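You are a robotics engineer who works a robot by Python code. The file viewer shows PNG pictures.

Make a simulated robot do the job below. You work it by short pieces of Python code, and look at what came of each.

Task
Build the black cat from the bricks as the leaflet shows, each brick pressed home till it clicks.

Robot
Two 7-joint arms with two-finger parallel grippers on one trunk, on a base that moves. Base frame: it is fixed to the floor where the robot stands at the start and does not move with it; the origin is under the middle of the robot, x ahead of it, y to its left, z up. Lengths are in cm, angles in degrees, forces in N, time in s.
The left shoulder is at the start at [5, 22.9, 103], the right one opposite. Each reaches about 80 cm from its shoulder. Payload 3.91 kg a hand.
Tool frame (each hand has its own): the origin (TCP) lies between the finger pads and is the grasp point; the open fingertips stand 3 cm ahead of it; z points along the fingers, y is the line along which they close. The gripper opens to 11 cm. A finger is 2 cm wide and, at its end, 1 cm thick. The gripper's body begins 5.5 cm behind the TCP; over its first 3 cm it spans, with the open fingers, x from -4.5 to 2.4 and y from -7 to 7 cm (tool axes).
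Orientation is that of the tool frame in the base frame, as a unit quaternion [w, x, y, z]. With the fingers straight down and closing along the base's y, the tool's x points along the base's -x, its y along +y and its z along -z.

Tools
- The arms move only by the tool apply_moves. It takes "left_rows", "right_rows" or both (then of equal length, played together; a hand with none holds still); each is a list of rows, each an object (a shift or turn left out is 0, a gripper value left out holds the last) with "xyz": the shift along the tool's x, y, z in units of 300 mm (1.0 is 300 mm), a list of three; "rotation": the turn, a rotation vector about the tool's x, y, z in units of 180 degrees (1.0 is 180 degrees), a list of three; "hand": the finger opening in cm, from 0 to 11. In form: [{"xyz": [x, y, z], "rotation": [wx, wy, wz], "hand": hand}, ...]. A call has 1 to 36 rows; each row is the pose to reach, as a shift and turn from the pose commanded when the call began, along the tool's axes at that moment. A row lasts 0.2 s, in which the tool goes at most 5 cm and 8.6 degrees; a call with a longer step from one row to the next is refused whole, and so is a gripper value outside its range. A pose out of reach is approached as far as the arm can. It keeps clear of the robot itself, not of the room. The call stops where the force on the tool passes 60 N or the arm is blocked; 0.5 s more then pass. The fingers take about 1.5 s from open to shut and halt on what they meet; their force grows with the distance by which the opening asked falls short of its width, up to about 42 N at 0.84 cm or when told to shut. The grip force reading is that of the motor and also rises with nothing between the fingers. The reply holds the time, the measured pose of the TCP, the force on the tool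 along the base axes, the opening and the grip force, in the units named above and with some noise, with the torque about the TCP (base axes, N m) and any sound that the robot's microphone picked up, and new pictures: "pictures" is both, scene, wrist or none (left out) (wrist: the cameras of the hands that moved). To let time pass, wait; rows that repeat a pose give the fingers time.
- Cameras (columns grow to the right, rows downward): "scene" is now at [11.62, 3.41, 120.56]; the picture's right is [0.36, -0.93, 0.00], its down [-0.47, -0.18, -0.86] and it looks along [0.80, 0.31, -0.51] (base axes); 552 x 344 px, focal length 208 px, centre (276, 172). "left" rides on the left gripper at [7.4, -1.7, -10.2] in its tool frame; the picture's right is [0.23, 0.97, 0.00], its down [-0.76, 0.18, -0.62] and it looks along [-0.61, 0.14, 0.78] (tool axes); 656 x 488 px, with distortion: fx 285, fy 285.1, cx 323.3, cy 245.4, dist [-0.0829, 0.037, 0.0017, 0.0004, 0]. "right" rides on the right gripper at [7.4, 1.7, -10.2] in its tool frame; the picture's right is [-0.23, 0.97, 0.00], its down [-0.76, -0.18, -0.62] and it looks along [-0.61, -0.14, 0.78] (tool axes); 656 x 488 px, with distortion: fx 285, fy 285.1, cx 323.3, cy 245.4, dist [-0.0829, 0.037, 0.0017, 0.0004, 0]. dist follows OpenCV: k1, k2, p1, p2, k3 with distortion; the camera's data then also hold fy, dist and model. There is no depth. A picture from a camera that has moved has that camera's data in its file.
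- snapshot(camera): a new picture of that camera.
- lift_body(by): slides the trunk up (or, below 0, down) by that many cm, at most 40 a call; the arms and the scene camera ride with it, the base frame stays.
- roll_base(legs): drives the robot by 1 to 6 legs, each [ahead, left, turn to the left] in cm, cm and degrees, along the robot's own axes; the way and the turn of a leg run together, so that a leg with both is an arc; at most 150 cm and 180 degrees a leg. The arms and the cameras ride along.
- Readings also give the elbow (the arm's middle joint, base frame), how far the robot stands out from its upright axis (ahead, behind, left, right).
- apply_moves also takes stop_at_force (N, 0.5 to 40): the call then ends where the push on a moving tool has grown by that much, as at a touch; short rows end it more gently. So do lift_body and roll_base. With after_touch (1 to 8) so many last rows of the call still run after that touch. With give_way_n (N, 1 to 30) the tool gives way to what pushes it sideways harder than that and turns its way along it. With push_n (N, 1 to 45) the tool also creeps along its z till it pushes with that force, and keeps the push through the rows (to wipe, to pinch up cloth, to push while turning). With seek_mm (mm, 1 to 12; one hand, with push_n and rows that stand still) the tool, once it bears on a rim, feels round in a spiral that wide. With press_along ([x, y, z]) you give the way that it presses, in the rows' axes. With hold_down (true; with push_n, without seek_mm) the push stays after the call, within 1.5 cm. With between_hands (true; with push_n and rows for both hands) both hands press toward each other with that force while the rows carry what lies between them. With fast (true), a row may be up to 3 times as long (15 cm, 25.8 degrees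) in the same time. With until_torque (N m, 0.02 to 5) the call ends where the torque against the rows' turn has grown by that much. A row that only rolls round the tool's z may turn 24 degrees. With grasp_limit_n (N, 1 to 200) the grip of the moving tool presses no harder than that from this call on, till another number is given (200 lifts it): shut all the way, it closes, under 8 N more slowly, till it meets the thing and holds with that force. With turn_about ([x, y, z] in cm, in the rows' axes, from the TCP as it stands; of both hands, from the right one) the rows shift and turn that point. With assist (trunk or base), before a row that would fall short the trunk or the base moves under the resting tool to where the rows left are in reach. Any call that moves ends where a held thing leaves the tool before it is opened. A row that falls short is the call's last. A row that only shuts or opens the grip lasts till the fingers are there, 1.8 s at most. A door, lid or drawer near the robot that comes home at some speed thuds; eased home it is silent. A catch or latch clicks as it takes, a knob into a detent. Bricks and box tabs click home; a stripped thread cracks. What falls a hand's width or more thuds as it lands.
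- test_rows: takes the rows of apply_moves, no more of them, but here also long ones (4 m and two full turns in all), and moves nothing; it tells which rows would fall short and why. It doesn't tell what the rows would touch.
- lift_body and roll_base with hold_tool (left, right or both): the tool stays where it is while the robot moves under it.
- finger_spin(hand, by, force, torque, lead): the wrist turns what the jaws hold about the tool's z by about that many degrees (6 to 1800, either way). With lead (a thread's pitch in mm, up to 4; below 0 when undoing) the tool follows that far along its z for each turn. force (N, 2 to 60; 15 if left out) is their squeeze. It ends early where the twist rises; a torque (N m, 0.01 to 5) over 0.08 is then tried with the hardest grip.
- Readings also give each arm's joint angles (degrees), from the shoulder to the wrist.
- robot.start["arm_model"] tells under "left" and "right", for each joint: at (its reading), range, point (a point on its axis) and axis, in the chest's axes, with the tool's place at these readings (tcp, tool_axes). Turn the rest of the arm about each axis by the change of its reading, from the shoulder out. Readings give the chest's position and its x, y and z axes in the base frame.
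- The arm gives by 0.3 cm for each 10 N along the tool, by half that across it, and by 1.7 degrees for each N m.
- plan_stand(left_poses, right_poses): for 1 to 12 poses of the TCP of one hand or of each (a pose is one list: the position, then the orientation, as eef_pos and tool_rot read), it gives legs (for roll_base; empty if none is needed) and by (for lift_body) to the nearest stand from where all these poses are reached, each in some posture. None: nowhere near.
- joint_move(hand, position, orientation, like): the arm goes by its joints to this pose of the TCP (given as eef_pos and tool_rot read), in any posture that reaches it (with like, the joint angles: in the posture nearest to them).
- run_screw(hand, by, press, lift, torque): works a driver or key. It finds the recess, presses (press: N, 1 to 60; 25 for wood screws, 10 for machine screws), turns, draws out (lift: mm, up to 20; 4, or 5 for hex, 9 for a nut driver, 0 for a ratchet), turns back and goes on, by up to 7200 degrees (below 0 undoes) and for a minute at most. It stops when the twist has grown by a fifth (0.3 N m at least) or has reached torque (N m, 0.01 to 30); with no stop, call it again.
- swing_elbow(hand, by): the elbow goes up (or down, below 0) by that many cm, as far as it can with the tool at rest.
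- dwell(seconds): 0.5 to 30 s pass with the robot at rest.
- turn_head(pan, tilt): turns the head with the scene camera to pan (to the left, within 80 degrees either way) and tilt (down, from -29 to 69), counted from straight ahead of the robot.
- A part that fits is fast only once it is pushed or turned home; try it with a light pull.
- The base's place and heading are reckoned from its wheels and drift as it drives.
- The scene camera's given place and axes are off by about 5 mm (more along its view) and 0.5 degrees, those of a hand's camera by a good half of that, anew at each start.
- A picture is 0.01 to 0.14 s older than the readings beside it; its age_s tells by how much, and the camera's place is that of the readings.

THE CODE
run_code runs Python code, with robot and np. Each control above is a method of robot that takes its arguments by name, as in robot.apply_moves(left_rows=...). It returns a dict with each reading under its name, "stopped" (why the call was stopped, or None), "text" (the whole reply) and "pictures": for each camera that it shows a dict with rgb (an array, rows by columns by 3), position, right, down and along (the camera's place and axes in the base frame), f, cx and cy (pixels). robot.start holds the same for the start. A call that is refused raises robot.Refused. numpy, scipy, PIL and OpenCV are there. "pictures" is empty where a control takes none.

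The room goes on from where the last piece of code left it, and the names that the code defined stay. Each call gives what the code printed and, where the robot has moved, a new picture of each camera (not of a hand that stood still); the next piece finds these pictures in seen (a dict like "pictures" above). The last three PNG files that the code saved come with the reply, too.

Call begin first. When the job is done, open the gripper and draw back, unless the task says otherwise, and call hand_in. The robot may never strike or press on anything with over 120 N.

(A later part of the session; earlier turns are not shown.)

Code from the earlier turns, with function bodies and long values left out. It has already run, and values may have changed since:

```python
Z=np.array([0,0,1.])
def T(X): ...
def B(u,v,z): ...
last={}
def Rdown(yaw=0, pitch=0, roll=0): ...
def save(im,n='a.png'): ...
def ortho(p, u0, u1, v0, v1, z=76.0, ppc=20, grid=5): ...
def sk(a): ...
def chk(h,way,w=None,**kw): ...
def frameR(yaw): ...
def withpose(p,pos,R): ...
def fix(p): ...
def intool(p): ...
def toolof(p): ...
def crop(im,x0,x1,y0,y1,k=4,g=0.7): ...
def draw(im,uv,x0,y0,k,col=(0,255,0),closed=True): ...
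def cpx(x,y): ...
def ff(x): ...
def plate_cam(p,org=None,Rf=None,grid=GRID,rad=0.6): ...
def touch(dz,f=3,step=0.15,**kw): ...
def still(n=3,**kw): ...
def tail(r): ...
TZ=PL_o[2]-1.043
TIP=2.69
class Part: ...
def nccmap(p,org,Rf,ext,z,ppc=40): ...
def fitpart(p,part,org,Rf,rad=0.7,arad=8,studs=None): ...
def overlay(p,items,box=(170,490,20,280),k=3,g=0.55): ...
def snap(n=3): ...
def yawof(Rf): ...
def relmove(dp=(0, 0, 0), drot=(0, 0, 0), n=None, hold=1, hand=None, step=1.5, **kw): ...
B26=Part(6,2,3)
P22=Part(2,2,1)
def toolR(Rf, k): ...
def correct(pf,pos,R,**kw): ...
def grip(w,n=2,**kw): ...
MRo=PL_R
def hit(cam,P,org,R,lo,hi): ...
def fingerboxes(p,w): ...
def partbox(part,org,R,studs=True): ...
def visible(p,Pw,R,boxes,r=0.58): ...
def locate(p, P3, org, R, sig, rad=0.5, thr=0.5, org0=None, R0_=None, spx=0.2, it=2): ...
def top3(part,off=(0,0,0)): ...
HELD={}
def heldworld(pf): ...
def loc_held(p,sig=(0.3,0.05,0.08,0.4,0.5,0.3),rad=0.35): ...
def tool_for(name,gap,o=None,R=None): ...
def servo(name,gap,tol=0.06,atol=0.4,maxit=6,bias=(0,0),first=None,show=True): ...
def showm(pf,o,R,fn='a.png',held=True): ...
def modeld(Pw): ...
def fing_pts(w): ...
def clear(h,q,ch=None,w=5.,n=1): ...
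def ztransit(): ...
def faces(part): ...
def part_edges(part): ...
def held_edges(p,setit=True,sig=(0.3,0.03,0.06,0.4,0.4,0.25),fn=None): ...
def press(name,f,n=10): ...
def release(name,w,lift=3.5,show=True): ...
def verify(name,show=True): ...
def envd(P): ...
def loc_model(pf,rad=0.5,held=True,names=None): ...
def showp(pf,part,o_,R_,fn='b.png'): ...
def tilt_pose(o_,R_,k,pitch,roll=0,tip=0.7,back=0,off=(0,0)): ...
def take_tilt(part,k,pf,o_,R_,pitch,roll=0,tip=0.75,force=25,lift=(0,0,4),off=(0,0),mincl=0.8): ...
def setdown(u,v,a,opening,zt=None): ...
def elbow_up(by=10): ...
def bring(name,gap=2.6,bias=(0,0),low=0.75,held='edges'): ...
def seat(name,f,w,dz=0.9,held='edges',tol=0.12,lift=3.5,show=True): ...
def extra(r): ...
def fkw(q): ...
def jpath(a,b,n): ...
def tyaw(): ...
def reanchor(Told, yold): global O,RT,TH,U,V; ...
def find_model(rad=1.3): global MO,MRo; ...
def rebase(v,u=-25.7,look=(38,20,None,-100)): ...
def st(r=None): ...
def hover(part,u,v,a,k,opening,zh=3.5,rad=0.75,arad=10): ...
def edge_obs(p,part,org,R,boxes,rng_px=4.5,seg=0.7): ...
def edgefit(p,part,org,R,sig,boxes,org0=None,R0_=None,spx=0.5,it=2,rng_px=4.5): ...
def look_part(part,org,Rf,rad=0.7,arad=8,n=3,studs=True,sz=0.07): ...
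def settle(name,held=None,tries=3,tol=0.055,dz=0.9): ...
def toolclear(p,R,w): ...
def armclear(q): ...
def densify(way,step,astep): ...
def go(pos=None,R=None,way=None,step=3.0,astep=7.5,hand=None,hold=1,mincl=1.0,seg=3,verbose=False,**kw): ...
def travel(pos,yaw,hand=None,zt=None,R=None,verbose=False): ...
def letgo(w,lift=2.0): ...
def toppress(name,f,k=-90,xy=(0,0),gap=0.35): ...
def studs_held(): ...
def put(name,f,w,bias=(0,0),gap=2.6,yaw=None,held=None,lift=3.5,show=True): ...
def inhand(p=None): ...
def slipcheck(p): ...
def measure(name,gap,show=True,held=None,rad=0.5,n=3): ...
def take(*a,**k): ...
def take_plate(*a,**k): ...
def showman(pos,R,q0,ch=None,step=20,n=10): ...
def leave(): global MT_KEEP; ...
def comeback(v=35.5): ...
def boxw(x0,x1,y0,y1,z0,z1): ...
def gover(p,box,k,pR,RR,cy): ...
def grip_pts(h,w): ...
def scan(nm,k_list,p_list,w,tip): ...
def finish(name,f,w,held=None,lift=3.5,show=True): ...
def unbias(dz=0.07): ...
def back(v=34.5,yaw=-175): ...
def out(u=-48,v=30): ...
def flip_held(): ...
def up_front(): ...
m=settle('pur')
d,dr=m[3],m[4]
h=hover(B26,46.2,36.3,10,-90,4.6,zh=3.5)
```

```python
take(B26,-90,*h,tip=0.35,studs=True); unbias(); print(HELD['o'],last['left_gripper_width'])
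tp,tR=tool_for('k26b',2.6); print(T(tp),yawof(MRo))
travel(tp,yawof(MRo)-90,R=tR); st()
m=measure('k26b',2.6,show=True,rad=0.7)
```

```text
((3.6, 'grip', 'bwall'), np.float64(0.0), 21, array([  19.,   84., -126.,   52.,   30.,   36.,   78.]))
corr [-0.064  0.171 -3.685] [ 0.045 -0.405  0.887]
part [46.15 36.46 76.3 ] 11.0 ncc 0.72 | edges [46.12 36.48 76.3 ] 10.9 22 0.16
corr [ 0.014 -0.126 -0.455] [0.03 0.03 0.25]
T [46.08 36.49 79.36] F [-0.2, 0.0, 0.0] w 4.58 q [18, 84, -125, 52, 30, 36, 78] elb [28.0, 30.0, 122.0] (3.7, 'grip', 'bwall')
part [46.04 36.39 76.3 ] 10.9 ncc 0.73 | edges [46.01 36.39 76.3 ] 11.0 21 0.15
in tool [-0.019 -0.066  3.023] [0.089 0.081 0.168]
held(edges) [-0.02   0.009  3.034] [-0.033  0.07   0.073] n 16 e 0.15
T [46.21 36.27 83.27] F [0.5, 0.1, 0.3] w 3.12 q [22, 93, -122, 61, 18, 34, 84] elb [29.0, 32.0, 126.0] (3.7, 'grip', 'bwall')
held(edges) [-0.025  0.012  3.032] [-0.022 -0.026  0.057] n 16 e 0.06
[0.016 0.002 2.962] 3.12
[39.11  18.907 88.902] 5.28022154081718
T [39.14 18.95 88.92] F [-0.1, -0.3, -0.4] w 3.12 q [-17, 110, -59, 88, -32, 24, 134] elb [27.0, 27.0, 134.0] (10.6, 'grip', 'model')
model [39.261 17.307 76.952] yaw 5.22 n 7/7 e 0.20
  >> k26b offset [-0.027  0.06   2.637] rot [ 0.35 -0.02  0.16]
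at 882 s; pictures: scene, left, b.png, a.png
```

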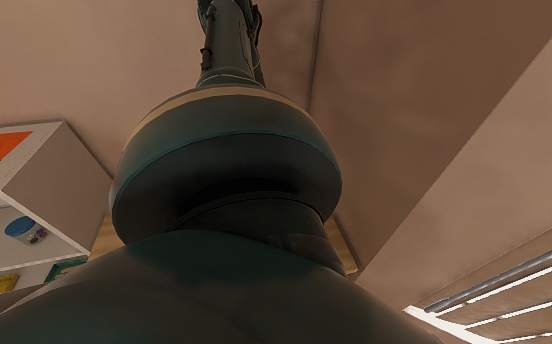

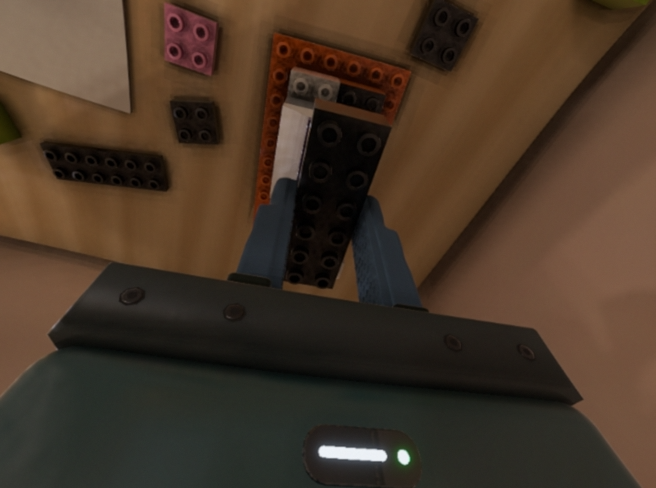

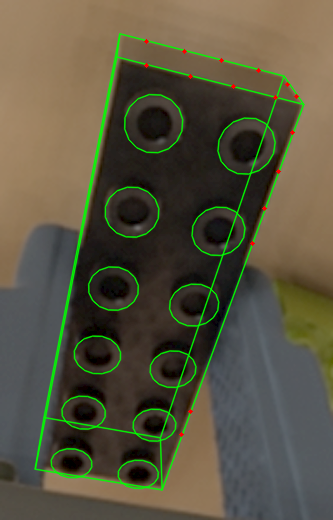

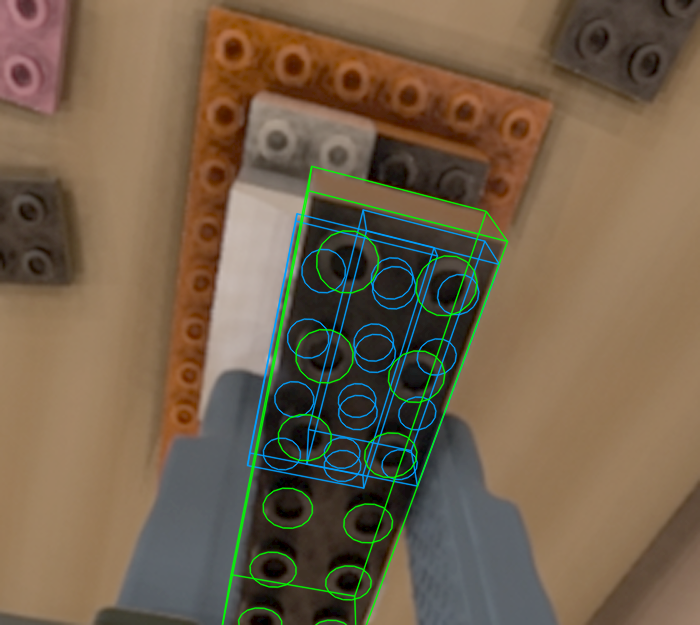

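```python
m=servo('k26b',0.75,first=m,tol=0.08,maxit=3,show=False)
m=settle('k26b'); d,dr=m[3],m[4]
showm(*m[:3])
if np.abs(d[:2]).max()>0.2 or d[2]>0.6 or np.abs(dr).max()>2: print('NOT ALIGNED')
else: print(finish('k26b',34,4.6))
```

```text
model [39.096 17.297 77.018] yaw 5.11 n 7/7 e 0.14
  >> k26b offset [0.183 0.083 0.732] rot [ 0.32 -0.07  0.21]
model [39.192 17.324 76.988] yaw 5.15 n 7/7 e 0.15
  >> k26b offset [0.089 0.113 0.692] rot [-0.12  0.22  0.21]
model [39.021 17.401 76.976] yaw 5.15 n 7/7 e 0.15
  >> k26b offset [0.045 0.027 0.679] rot [-0.17  0.26  0.22]
STOPPED stopped in row 6 (left hand): the force on the tool changed by as much as was asked; the commanded pose now lies on the row's line, as far along as the tool got
model [39.102 17.237 76.941] yaw 5.02 n 7/7 e 0.21
  >> k26b offset [ 0.036 -0.029  0.392] rot [-0.11  0.23  0.01]
T [38.86 18.89 86.65] F [-0.6, 0.4, 3.9] w 3.12 q [-21, 106, -54, 85, -35, 24, 136] elb [28.0, 27.0, 133.0] (8.4, 'grip', 'model')
grip 41.1
T [39.03 18.89 86.4 ] F [-5.4, 6.7, 34.2] w 3.03 q [-22, 104, -52, 83, -36, 25, 137] elb [28.0, 27.0, 132.0] (8.1, 'grip', 'model')
  * ['heard: click']
model [39.191 17.405 76.955] yaw 4.94 n 7/7 e 0.16
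  >> k26b offset [ 0.044 -0.027  0.016] rot [ 0.08  0.36 -0.03]
unload [-0.37, -0.05, 4.07] [-0.1, 0.6, 1.8] None
T [39.17 18.86 89.87] F [0.1, 0.2, -0.3] w 4.55 q [-17, 111, -59, 89, -30, 25, 133] elb [27.0, 27.0, 135.0] (10.6, 'grip', 'bwall')
model [39.057 17.159 76.871] yaw 4.96 n 7/7 e 0.14
  verify k26b [ 0.03   0.003 -0.008] [-0.372  0.832  0.041] 36 0.3
True
at 897 s; pictures: scene, left, a.png
```

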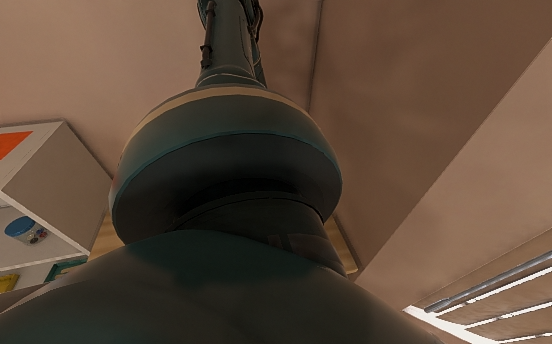

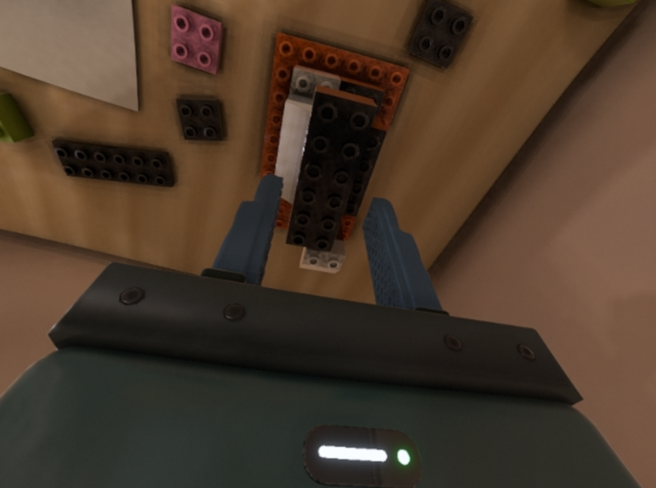

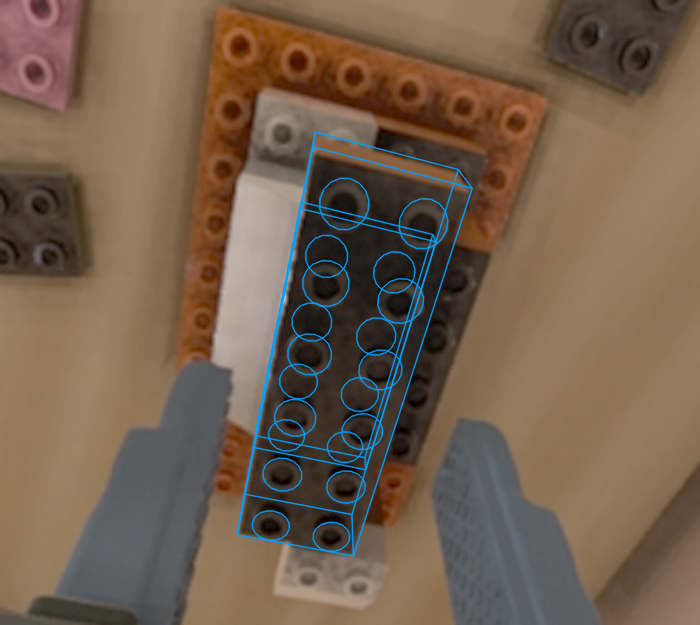

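```python
for (u,v) in ((28.5,22.6),(29.1,17.2)):
  for y in (-90,-180,-270):
    print(u,v,y,toolclear(B(u,v,TZ+TIP),Rdown(y),4.4),chk('left',[(B(35,20,92),Rdown((y-85)/2)),(B(u+2,v,91),Rdown(y)),(B(u,v,85),Rdown(y)),(B(u,v,TZ+TIP),Rdown(y))],w=4.4))
pf=fix(snap()); save(ortho(pf,15,40,5,32,z=TZ+0.64,ppc=24),'a.png')
```

```text
28.5 22.6 -90 (1.4, 'fing', 'prop1') ((1.4, 'fing', 'prop1'), np.float64(0.0), 1, array([-65., 106., -25.,  99.,  -4.,  -2., 108.]))
28.5 22.6 -180 (2.7, 'grip', 'model') ((2.8, 'wrist', 'leaf'), np.float64(0.24), 1, array([-65., 106., -26.,  99., -30.,  -2.,  44.]))
28.5 22.6 -270 (1.4, 'fing', 'prop1') ((1.4, 'fing', 'prop1'), np.float64(0.01), 31, array([   9.,   95.,  -84.,   99., -105.,   15.,   16.]))
29.1 17.2 -90 (1.5, 'grip', 'model') ((1.8, 'grip', 'model'), np.float64(0.86), 1, array([-64., 105., -16.,  94., -67.,   9., 171.]))
29.1 17.2 -180 (2.7, 'grip', 'model') ((2.7, 'grip', 'model'), np.float64(0.01), 31, array([-24.,  92., -42.,  95., -96.,  24.,  97.]))
29.1 17.2 -270 (1.5, 'grip', 'model') ((1.5, 'grip', 'model'), np.float64(0.01), 32, array([  7.,  91., -73.,  95., -97.,  25.,   7.]))
at 897 s; pictures: a.png
```

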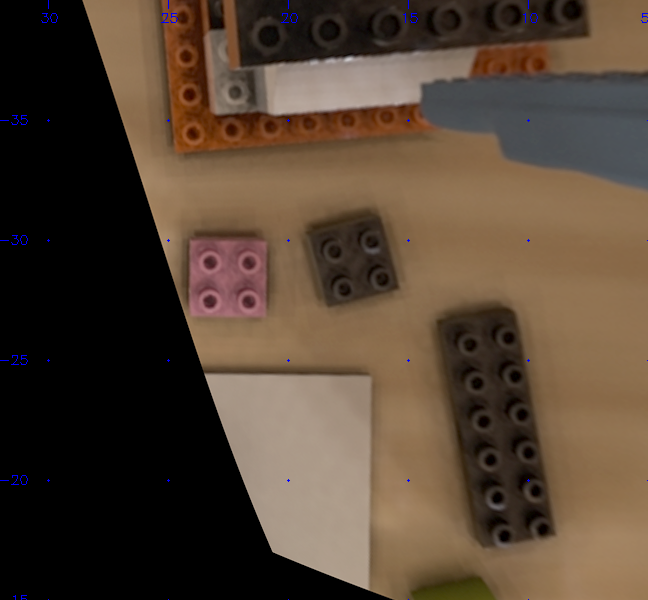

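```python
travel(B(36,20,92.5),-270,hand=4.3); st()
print(chk('left',[(B(31,22.5,91.5),Rdown(-270)),(B(28.7,22.5,88),Rdown(-270)),(B(28.5,22.5,TZ+TIP),Rdown(-270))],w=4.4))
go(way=[(B(31,22.5,91.5),Rdown(-270)),(B(28.9,22.5,87),Rdown(-270))],step=2); st()
pf,o_,R_=look_part(P22,B(28.5,22.5,TZ),frameR(0)); showp(pf,P22,o_,R_)
```

```text
T [36.12 19.91 92.63] F [0.3, -0.9, 0.2] w 4.26 q [25, 114, -84, 99, -66, 34, -27] elb [27.0, 34.0, 136.0] (9.6, 'grip', 'leaf')
((1.5, 'fing', 'prop1'), np.float64(0.0), 31, array([  10.,   94.,  -85.,   99., -106.,   16.,   16.]))
T [28.92 22.76 87.03] F [-0.7, -0.5, 0.0] w 4.26 q [12, 109, -83, 110, -91, 18, 2] elb [27.0, 32.0, 135.0] (4.1, 'wrist', 'leaf')
part [28.42 22.6  76.3 ] -0.9 ncc 0.86 | edges [28.45 22.59 76.27] -0.6 12 0.31
at 909 s; pictures: scene, left, b.png
```

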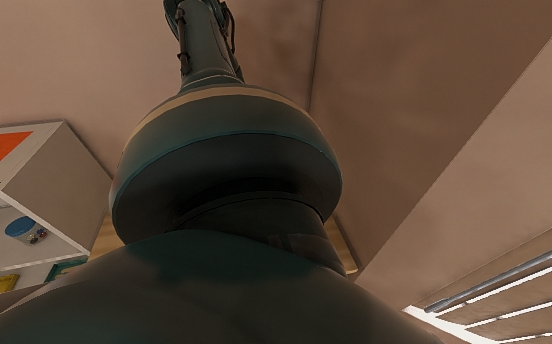

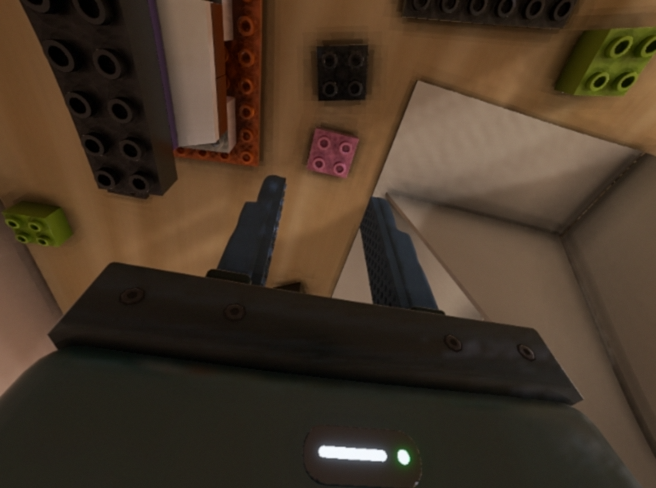

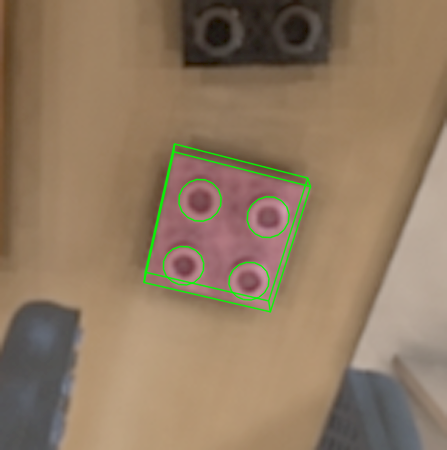

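```python
go(o_+Z*(TIP+3.2),toolR(R_,-270),step=1.5); st()
h=look_part(P22,o_,R_)
take_plate(P22,-270,*h,tip=0.1,lift=4.0)
print(HELD['o'],last['left_gripper_width'],last['left_grasp_force'])
```

```text
T [28.59 22.64 82.23] F [0.7, 0.3, -0.3] w 4.26 q [10, 100, -84, 104, -102, 16, 12] elb [28.0, 31.0, 130.0] (2.5, 'fing', 'prop1')
part [28.41 22.78 76.3 ] -0.6 ncc 0.78 | edges [28.41 22.77 76.27] -0.7 15 0.14
((1.2, 'fing', 'prop1'), np.float64(0.0), 42, array([  10.,   94.,  -85.,   99., -107.,   15.,   16.]))
corr [-0.15   0.148 -2.181] [-0.198  0.015  0.066]
part [28.52 22.75 76.3 ] -0.7 ncc 0.81 | edges [28.55 22.75 76.26] -1.0 17 0.38
corr [-0.002 -0.047 -0.453] [ 0.39   0.047 -0.146]
STOPPED stopped in row 9 (left hand): the force on the tool changed by as much as was asked; the commanded pose now lies on the row's line, as far along as the tool got
T [28.36 22.65 79.02] F [-0.9, 1.0, 0.8] w 4.27 q [10, 95, -85, 99, -106, 15, 16] elb [28.0, 30.0, 127.0] (1.3, 'fing', 'prop1')
touch z 0.03701255820880078
T [28.36 22.64 79.02] F [-0.1, 0.9, 0.1] w 4.26 q [10, 95, -85, 99, -106, 15, 16] elb [28.0, 30.0, 127.0] (1.3, 'fing', 'prop1')
part [28.43 22.71 76.3 ] -1.0 ncc 0.79 | edges [28.44 22.72 76.24] -0.8 16 0.09
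rise -7.072018317444417e-05
in tool [-0.038 -0.014  2.784] [-0.033  0.131 -0.076]
held(edges) [-0.037  0.018  2.794] [-0.021  0.011  0.017] n 11 e 0.19
T [28.25 22.86 83.1 ] F [-0.1, -0.5, 0.5] w 3.1 q [10, 102, -84, 106, -102, 16, 12] elb [28.0, 31.0, 131.0] (2.7, 'wrist', 'leaf')
held(edges) [-0.072  0.02   2.821] [0.006 0.193 0.003] n 12 e 0.18
[-0.072  0.02   2.821] 3.1 20.2
at 918 s; pictures: scene, left, b.png
```

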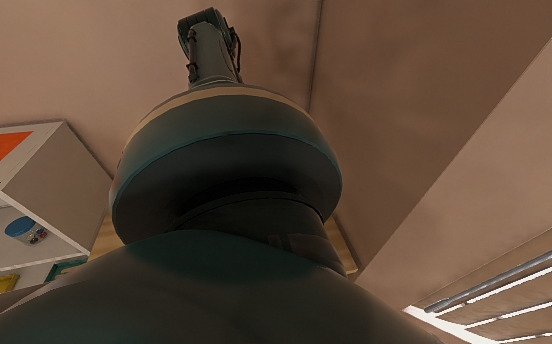

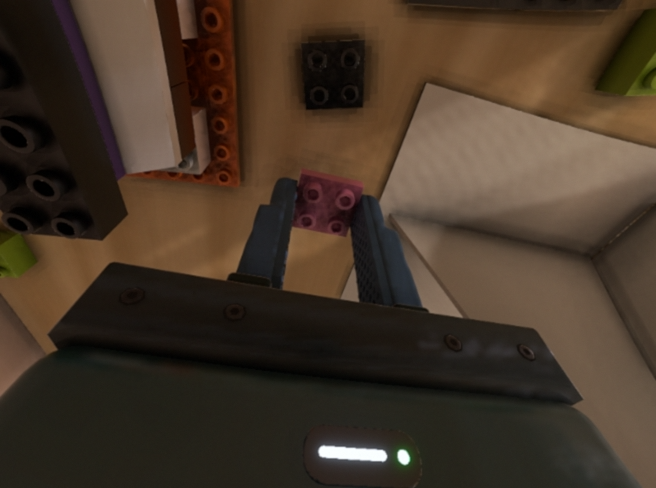

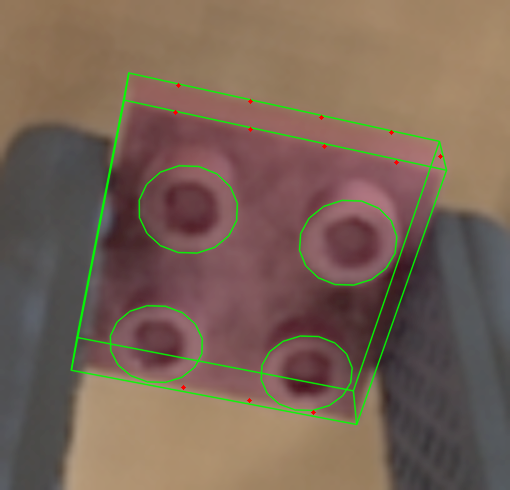

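```python
go(way=[(B(29,22.5,87),Rdown(-270)),(B(31,22,91.5),Rdown(-270))],step=2); st()
tp,tR=tool_for('pink',2.6); print(T(tp),yawof(MRo))
travel(tp,yawof(MRo)-270,R=tR); st()
m=measure('pink',2.6,show=True,rad=0.7)
```

```text
T [31.03 21.91 91.47] F [0.6, -0.1, 0.2] w 3.1 q [15, 116, -82, 111, -75, 23, -14] elb [26.0, 33.0, 138.0] (4.5, 'grip', 'leaf')
[38.945 18.668 90.68 ] 4.95534616807664
T [38.95 18.97 90.69] F [-0.3, -0.7, 0.3] w 3.1 q [22, 108, -82, 90, -60, 36, -28] elb [28.0, 33.0, 134.0] (10.6, 'grip', 'bwall')
model [39.247 17.378 76.999] yaw 4.90 n 14/16 e 0.16
  >> pink offset [ 0.163 -0.08   2.497] rot [-0.27 -0.22 -0.02]
at 922 s; pictures: scene, left, a.png
```

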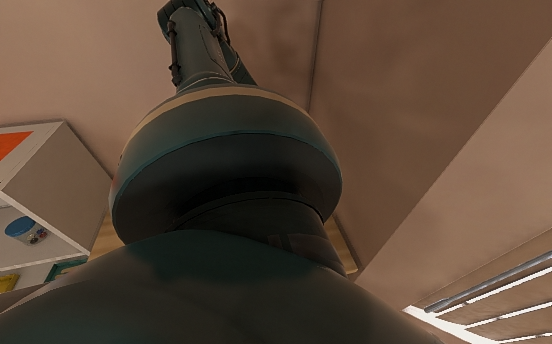

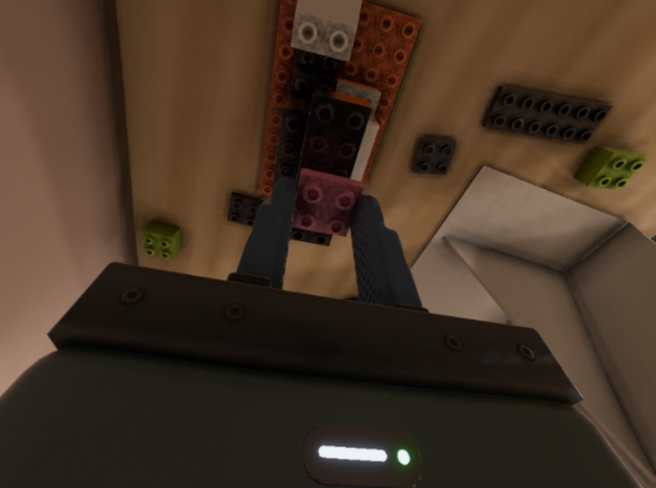

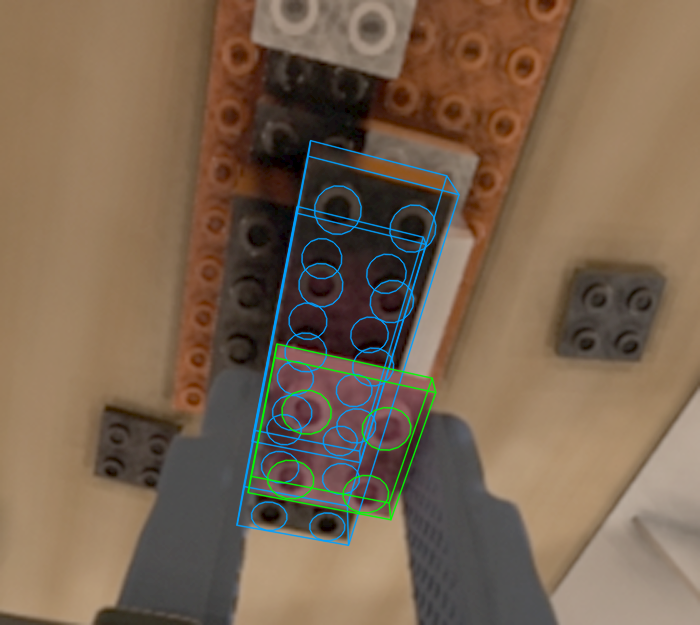

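```python
def doput(name,f,w,m,bias=(0,0),held=None):
    m=servo(name,0.75,first=m,tol=0.08,maxit=3,show=False,bias=bias)
    m=settle(name,held=held); d,dr=m[3],m[4]
    showm(*m[:3])
    if np.abs(d[:2]).max()>0.2 or d[2]>0.6 or np.abs(dr).max()>2: print('NOT ALIGNED'); return False
    return finish(name,f,w,held)
print(doput('pink',21,4.4,m))
```

```text
model [39.048 17.482 76.931] yaw 4.96 n 14/17 e 0.17
  >> pink offset [ 0.206 -0.141  0.758] rot [ 0.36  0.12 -0.1 ]
model [39.203 17.527 76.996] yaw 4.89 n 16/18 e 0.19
  >> pink offset [ 0.151 -0.025  0.758] rot [-0.14 -0.08  0.31]
model [39.197 17.351 77.043] yaw 4.91 n 15/17 e 0.21
  >> pink offset [ 0.023 -0.084  0.771] rot [-0.09 -0.04 -0.2 ]
STOPPED stopped in row 6 (left hand): the force on the tool changed by as much as was asked; the commanded pose now lies on the row's line, as far along as the tool got
model [39.158 17.369 77.034] yaw 5.04 n 16/17 e 0.14
  >> pink offset [ 0.1   -0.046  0.312] rot [-0.04 -0.06 -0.18]
STOPPED stopped in row 5 (left hand): the force on the tool changed by as much as was asked; the commanded pose now lies on the row's line, as far along as the tool got
model [39.156 17.405 77.003] yaw 4.72 n 16/18 e 0.15
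  >> pink offset [-0.045  0.013  0.221] rot [-0.06 -0.13  0.07]
T [38.95 18.96 88.29] F [-1.2, 0.5, 3.5] w 3.1 q [21, 104, -83, 87, -60, 33, -28] elb [28.0, 32.0, 132.0] (8.4, 'grip', 'model')
T [39.01 19.01 88.16] F [-3.0, 0.2, 19.6] w 3.1 q [21, 104, -83, 86, -60, 33, -29] elb [28.0, 32.0, 131.0] (7.9, 'grip', 'model')
  * ['heard: click']
model [39.208 17.388 76.946] yaw 4.72 n 16/17 e 0.18
  >> pink offset [-0.045  0.012 -0.108] rot [ 0.04 -0.2   0.07]
unload [-0.29, 0.14, 3.38] [-0.2, 0.2, -0.3] None
T [39.02 18.92 91.57] F [-0.8, 0.3, -0.1] w 4.42 q [21, 109, -81, 91, -60, 36, -28] elb [28.0, 33.0, 134.0] (10.8, 'grip', 'bwall')
model [39.134 17.292 77.028] yaw 4.80 n 16/18 e 0.17
  verify pink [-0.02   0.017 -0.08 ] [-0.094 -0.487 -0.029] 16 0.15
True
at 938 s; pictures: scene, left, a.png
```

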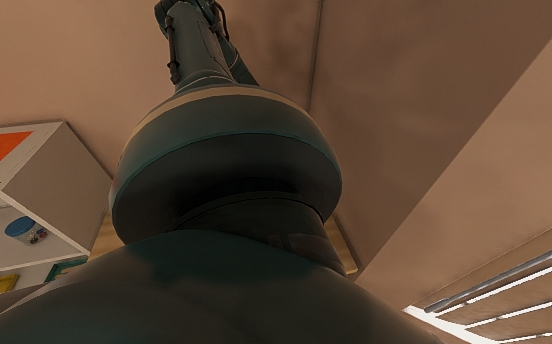

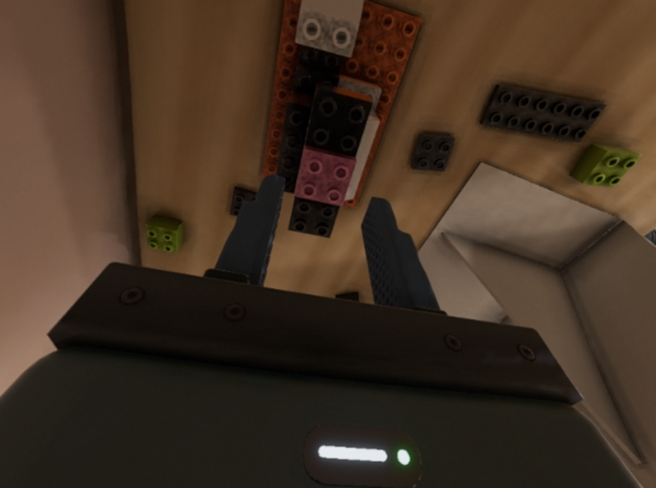

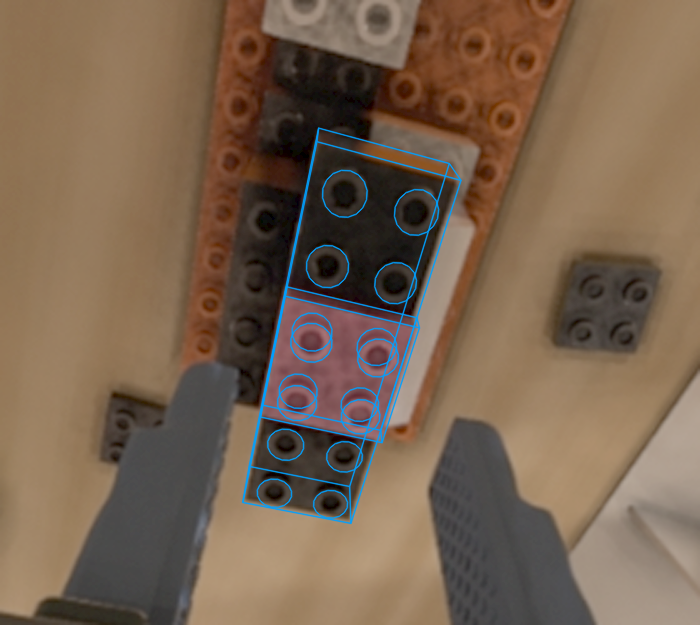

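```python
pf,o_,R_=look_part(P22,B(29.2,17.3,TZ),frameR(14),rad=0.8,arad=12); a=yawof(R_)
for k in (-180,-270):
    print(k,toolclear(o_+Z*TIP,toolR(R_,k),4.3),chk('left',[(o_+Z*15.5,toolR(R_,k)),(o_+Z*TIP,toolR(R_,k))],w=4.3))
showp(pf,P22,o_,R_)
```

```text
part [29.04 17.38 76.3 ] 15.8 ncc 0.66 | edges [29.13 17.37 76.3 ] 14.8 17 0.21
-180 (2.1, 'grip', 'model') ((2.1, 'grip', 'model'), np.float64(0.03), 28, array([-37.,  93., -30.,  94., -95.,  22., 112.]))
-270 (1.5, 'grip', 'model') ((1.5, 'grip', 'model'), np.float64(0.0), 32, array([  4.,  91., -70.,  94., -96.,  24.,  21.]))
at 938 s; pictures: b.png
```

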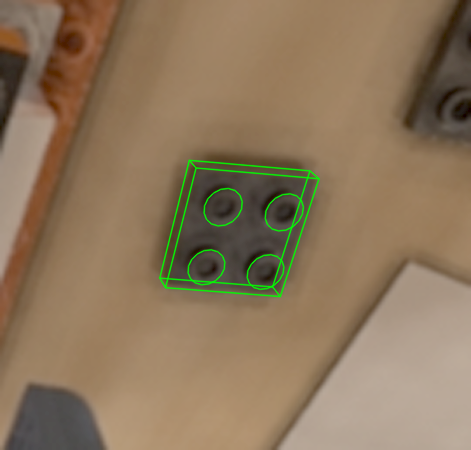

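```python
travel(o_+Z*(TIP+3.2),a-270,hand=4.3); st()
h=look_part(P22,o_,R_)
take_plate(P22,-270,*h,tip=0.1,lift=4.0)
print(HELD['o'],last['left_gripper_width'],last['left_grasp_force'])
tp,tR=tool_for('p22a',2.6); print(T(tp),yawof(MRo))
travel(tp,yawof(MRo)-270,R=tR); st()
m=measure('p22a',2.6,show=True,rad=0.7)
```

```text
T [29.09 17.39 82.13] F [-0.6, 0.0, 0.0] w 4.31 q [3, 97, -68, 100, -96, 25, 23] elb [28.0, 30.0, 128.0] (2.7, 'grip', 'model')
part [29.15 17.46 76.3 ] 14.8 ncc 0.56 | edges [29.21 17.42 76.26] 14.6 14 0.21
((1.4, 'grip', 'model'), np.float64(0.0), 47, array([  3.,  91., -68.,  94., -96.,  24.,  21.]))
corr [ 0.023  0.099 -2.036] [-0.195  0.375 -0.18 ]
part [29.04 17.58 76.3 ] 14.1 ncc 0.59 | edges [29.12 17.54 76.26] 14.5 15 0.32
corr [-0.008  0.123 -0.65 ] [ 0.322 -0.141 -0.214]
STOPPED stopped in row 7 (left hand): the force on the tool changed by as much as was asked; the commanded pose now lies on the row's line, as far along as the tool got
T [29.19 17.42 79.  ] F [-0.2, -0.1, 0.4] w 4.31 q [2, 92, -68, 95, -96, 24, 21] elb [29.0, 30.0, 125.0] (1.6, 'grip', 'model')
touch z 0.08174970825039907
T [29.08 17.53 79.06] F [0.3, 0.2, 0.3] w 4.31 q [2, 92, -68, 95, -96, 24, 21] elb [28.0, 30.0, 125.0] (1.6, 'grip', 'model')
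part [29.11 17.5  76.3 ] 14.5 ncc 0.57 | edges [29.1  17.47 76.23] 15.2 15 0.18
rise 0.09072384277051526
in tool [-0.103  0.18   2.968] [ 0.089  0.23  -0.349]
held(edges) [-0.081  0.019  2.98 ] [ 0.02   0.083 -0.015] n 10 e 0.14
T [29.1  17.43 83.2 ] F [-0.2, -0.6, -0.4] w 3.09 q [3, 99, -68, 101, -92, 25, 20] elb [28.0, 30.0, 130.0] (3.3, 'grip', 'model')
held(edges) [-0.083  0.025  2.974] [ 0.018 -0.012 -0.006] n 12 e 0.14
[-0.083  0.025  2.974] 3.09 19.8
[39.036 18.795 91.473] 4.8015420147326715
T [39.06 18.81 91.27] F [0.4, 0.0, -0.8] w 3.09 q [19, 109, -79, 90, -57, 36, -30] elb [27.0, 33.0, 134.0] (10.6, 'grip', 'bwall')
model [39.239 17.422 76.943] yaw 4.80 n 14/16 e 0.10
  >> p22a offset [0.086 0.047 2.452] rot [-0.44 -0.11 -0.01]
at 953 s; pictures: scene, left, b.png, a.png
```

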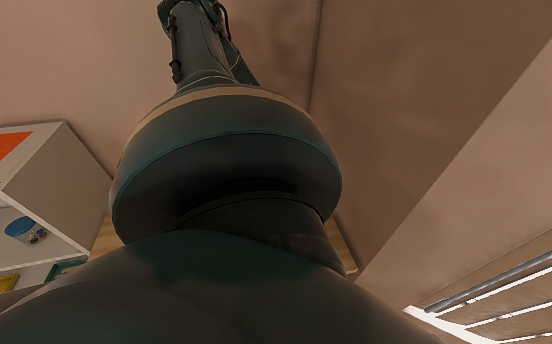

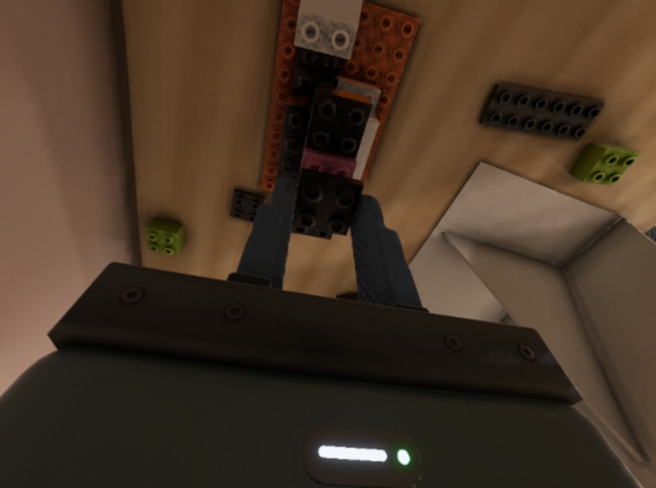

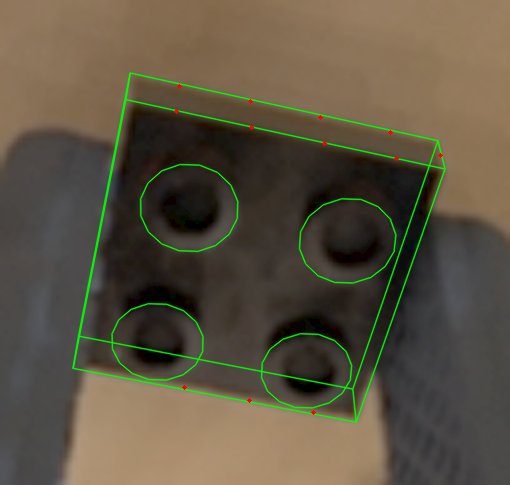

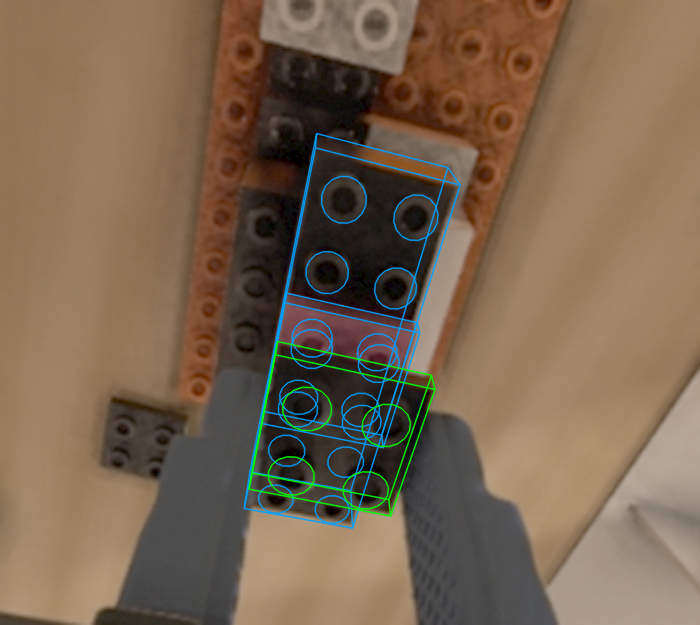

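```python
unbias(0.08); m=measure('p22a',2.6,show=False)
print(doput('p22a',21,4.4,m))
```

```text
model [39.239 17.422 76.942] yaw 4.81 n 14/16 e 0.12
  >> p22a offset [0.134 0.059 2.532] rot [-0.44 -0.11 -0.02]
model [39.219 17.423 77.055] yaw 4.85 n 15/17 e 0.14
  >> p22a offset [0.019 0.053 0.851] rot [-0.    0.05 -0.01]
STOPPED stopped in row 8 (left hand): the force on the tool changed by as much as was asked; the commanded pose now lies on the row's line, as far along as the tool got
model [39.077 17.28  76.93 ] yaw 4.76 n 15/17 e 0.17
  >> p22a offset [-0.043  0.114  0.27 ] rot [-0.04 -0.    0.02]
STOPPED stopped in row 5 (left hand): the force on the tool changed by as much as was asked; the commanded pose now lies on the row's line, as far along as the tool got
model [39.362 17.292 76.961] yaw 4.85 n 15/17 e 0.13
  >> p22a offset [-0.052  0.013  0.175] rot [ 0.08  0.05 -0.1 ]
T [39.15 18.97 89.01] F [-0.2, 0.8, 3.7] w 3.09 q [18, 105, -80, 88, -58, 33, -29] elb [28.0, 32.0, 132.0] (8.2, 'grip', 'model')
T [39.02 18.98 88.7 ] F [-4.1, 1.0, 21.2] w 3.09 q [18, 104, -80, 87, -58, 33, -30] elb [28.0, 32.0, 132.0] (7.8, 'grip', 'model')
  * ['heard: click']
model [39.44  17.293 77.119] yaw 4.91 n 16/18 e 0.17
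  >> p22a offset [-0.043  0.023 -0.128] rot [ 0.13  0.03 -0.04]
unload [-0.5, -0.07, 3.26] [0.0, 0.0, 2.1] None
T [39.02 18.94 92.28] F [0.2, -0.6, -0.7] w 4.4 q [18, 110, -78, 91, -58, 35, -29] elb [27.0, 33.0, 135.0] (10.6, 'grip', 'rwall')
model [39.152 17.323 76.985] yaw 4.94 n 16/19 e 0.13
  verify p22a [-0.019  0.02  -0.052] [-0.119 -0.406 -0.005] 12 0.15
True
at 968 s; pictures: scene, left, a.png
```

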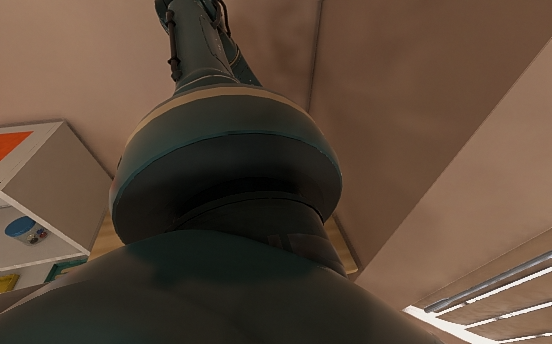

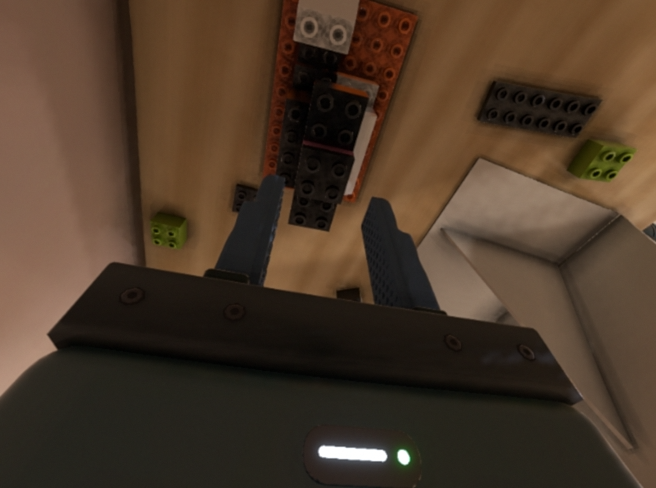

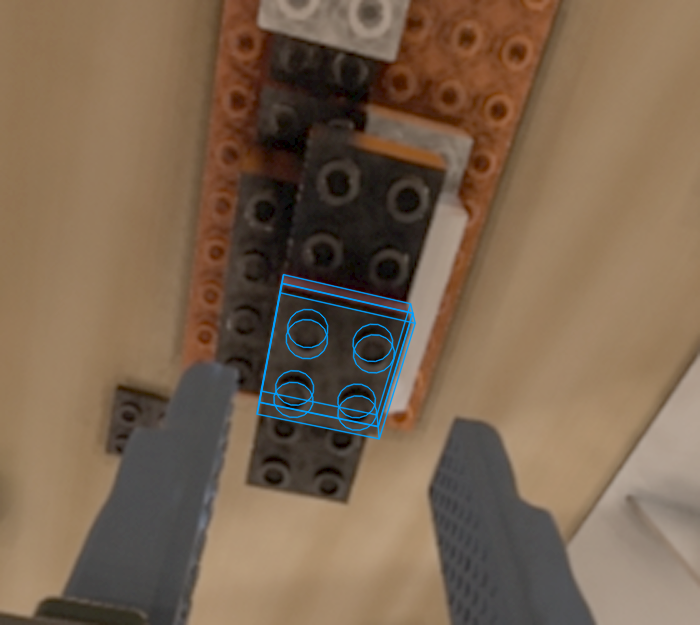

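```python
o_=B(44.2,28.2,TZ); R_=frameR(0)
for k in (-90,-270):
    print(k,toolclear(o_+Z*TIP,toolR(R_,k),4.3),chk('left',[(o_+Z*15.5,toolR(R_,k)),(o_+Z*TIP,toolR(R_,k))],w=4.3))
h=hover(P22,44.2,28.2,0,-270,4.3,zh=3.7)
```

```text
-90 (0.9, 'grip', 'model') ((0.9, 'grip', 'model'), np.float64(0.01), 35, array([ -8.,  88., -77.,  61., -12.,  28.,  99.]))
-270 (2.0, 'grip', 'model') ((2.0, 'grip', 'model'), np.float64(0.01), 21, array([  39.,   88., -126.,   61.,   -6.,   28.,  -84.]))
T [44.27 28.12 82.3 ] F [-0.3, -0.2, 0.7] w 4.31 q [38, 95, -118, 67, -22, 29, -74] elb [28.0, 32.0, 127.0] (2.8, 'grip', 'model')
part [44.36 28.4  76.3 ] -0.4 ncc 0.62 | edges [44.41 28.33 76.27] -0.5 13 0.23
at 973 s; pictures: scene, left, b.png
```

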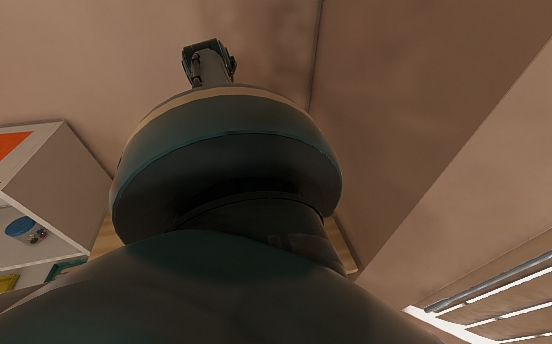

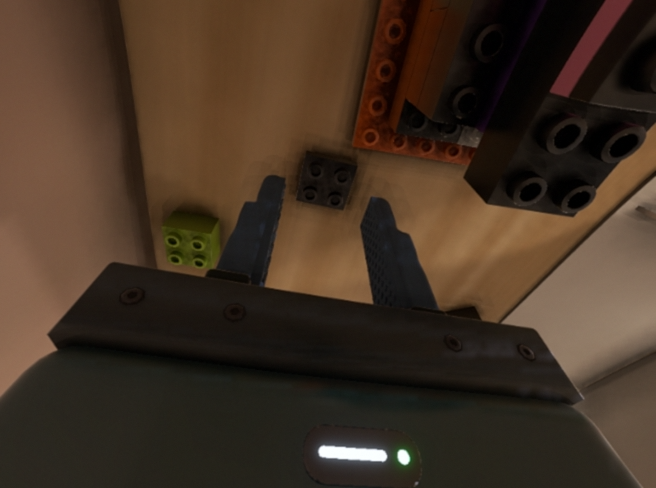

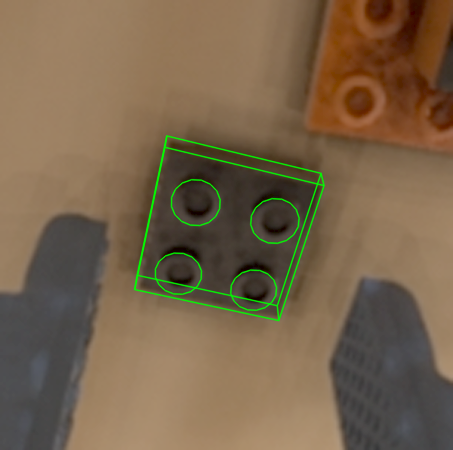

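```python
take_plate(P22,-270,*h,tip=0.1,lift=4.0); unbias(0.06)
print(HELD['o'],last['left_gripper_width'],last['left_grasp_force'])
tp,tR=tool_for('p22b',2.6); print(T(tp),yawof(MRo))
travel(tp,yawof(MRo)-270,R=tR); st()
m=measure('p22b',2.6,show=True,rad=0.7)
```

```text
((2.1, 'grip', 'model'), np.float64(0.01), 23, array([  37.,   88., -124.,   60.,   -5.,   28.,  -86.]))
corr [-0.076  0.248 -2.207] [ 0.027  0.151 -0.703]
part [44.11 28.34 76.3 ] -0.5 ncc 0.64 | edges [44.16 28.31 76.26] -0.4 15 0.29
corr [ 0.038 -0.079 -0.506] [-0.008 -0.417  0.408]
STOPPED stopped in row 7 (left hand): the force on the tool changed by as much as was asked; the commanded pose now lies on the row's line, as far along as the tool got
T [44.19 28.4  78.96] F [0.3, -1.4, -0.4] w 4.31 q [35, 88, -122, 61, -6, 28, -85] elb [29.0, 30.0, 124.0] (2.2, 'grip', 'model')
touch z 0.0025317044886321582
T [44.19 28.44 79.08] F [1.0, -1.0, -0.1] w 4.31 q [36, 88, -122, 61, -7, 28, -84] elb [28.0, 30.0, 124.0] (2.2, 'grip', 'model')
part [44.28 28.33 76.3 ] -1.2 ncc 0.65 | edges [44.29 28.33 76.19] -0.5 14 0.16
rise 0.13032713845117883
in tool [-0.027  0.006  2.94 ] [-0.024 -0.056  0.219]
held(edges) [-0.037  0.018  2.953] [ 0.005  0.092 -0.006] n 10 e 0.10
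T [44.11 28.36 83.07] F [0.3, -0.4, 0.0] w 3.13 q [37, 97, -116, 69, -24, 29, -73] elb [28.0, 33.0, 128.0] (3.6, 'grip', 'model')
held(edges) [-0.039  0.024  2.951] [0.005 0.009 0.004] n 12 e 0.12
[-0.003  0.015  2.891] 3.13 20.4
[39.029 18.917 92.03 ] 4.936184120297222
T [39.24 18.94 92.25] F [-0.3, 0.4, 0.4] w 3.13 q [17, 110, -78, 90, -55, 35, -32] elb [28.0, 33.0, 135.0] (10.3, 'grip', 'bwall')
model [39.375 17.335 76.917] yaw 4.76 n 14/17 e 0.12
  >> p22b offset [0.03  0.122 2.683] rot [-0.4  -0.41 -0.02]
at 984 s; pictures: scene, left, b.png, a.png
```

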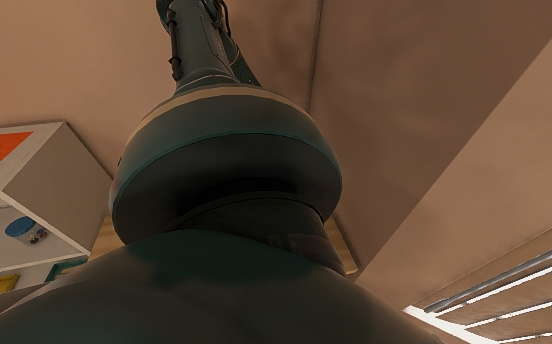

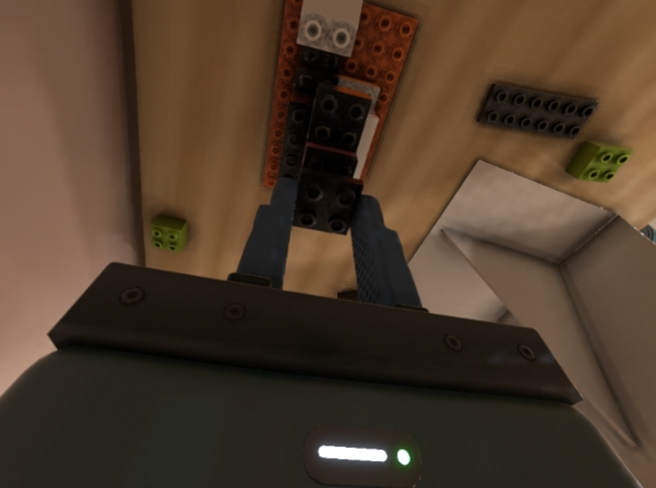

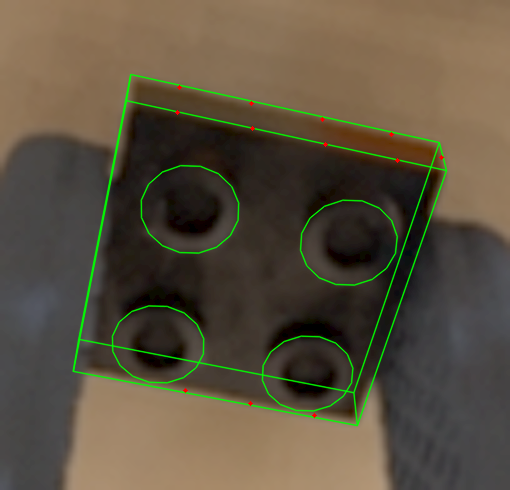

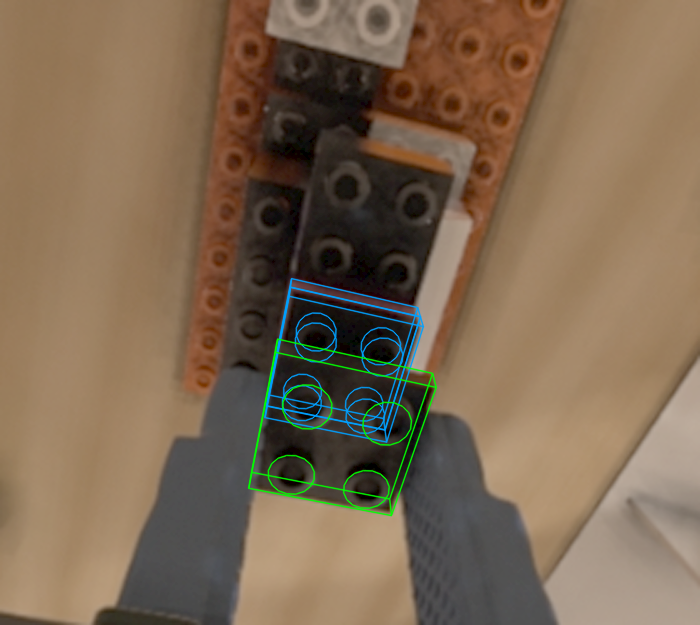

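```python
print(doput('p22b',21,4.4,m))
```

```text
model [39.241 17.321 77.015] yaw 4.79 n 14/16 e 0.20
  >> p22b offset [0.015 0.008 0.776] rot [-0.43 -0.41 -0.06]
STOPPED stopped in row 9 (left hand): the force on the tool changed by as much as was asked; the commanded pose now lies on the row's line, as far along as the tool got
model [39.424 17.48  76.95 ] yaw 4.69 n 16/18 e 0.17
  >> p22b offset [-0.063  0.021  0.188] rot [-0.27  0.01  0.04]
STOPPED stopped in row 5 (left hand): the force on the tool changed by as much as was asked; the commanded pose now lies on the row's line, as far along as the tool got
model [39.43  17.307 76.984] yaw 4.80 n 16/18 e 0.17
  >> p22b offset [-0.058  0.02   0.201] rot [-0.22  0.03  0.03]
STOPPED stopped in row 3 (left hand): the force on the tool changed by as much as was asked; the commanded pose now lies on the row's line, as far along as the tool got
model [39.311 17.284 77.038] yaw 4.86 n 15/17 e 0.16
  >> p22b offset [-0.057  0.018  0.194] rot [-0.25  0.04 -0.01]
T [39.17 18.91 89.69] F [-0.3, 0.3, 2.1] w 3.13 q [15, 106, -78, 88, -56, 33, -31] elb [28.0, 32.0, 133.0] (8.3, 'grip', 'model')
T [39.04 18.84 89.29] F [-1.9, 0.7, 20.7] w 3.13 q [15, 106, -78, 87, -56, 33, -31] elb [28.0, 32.0, 133.0] (7.9, 'grip', 'model')
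  * ['heard: click']
model [39.204 17.208 76.998] yaw 4.80 n 15/17 e 0.13
  >> p22b offset [-0.051  0.021 -0.135] rot [-0.06  0.02  0.  ]
unload [-0.46, 0.13, 3.07] [1.0, 0.4, 1.3] None
T [39.07 19.14 92.72] F [-0.5, -0.5, 0.5] w 4.41 q [16, 111, -77, 91, -55, 35, -32] elb [27.0, 33.0, 136.0] (10.5, 'grip', 'bwall')
model [39.298 17.324 76.959] yaw 4.79 n 16/21 e 0.16
  verify p22b [ 0.006  0.006 -0.095] [-0.026  0.169 -0.03 ] 16 0.43
True
at 1002 s; pictures: scene, left, a.png
```

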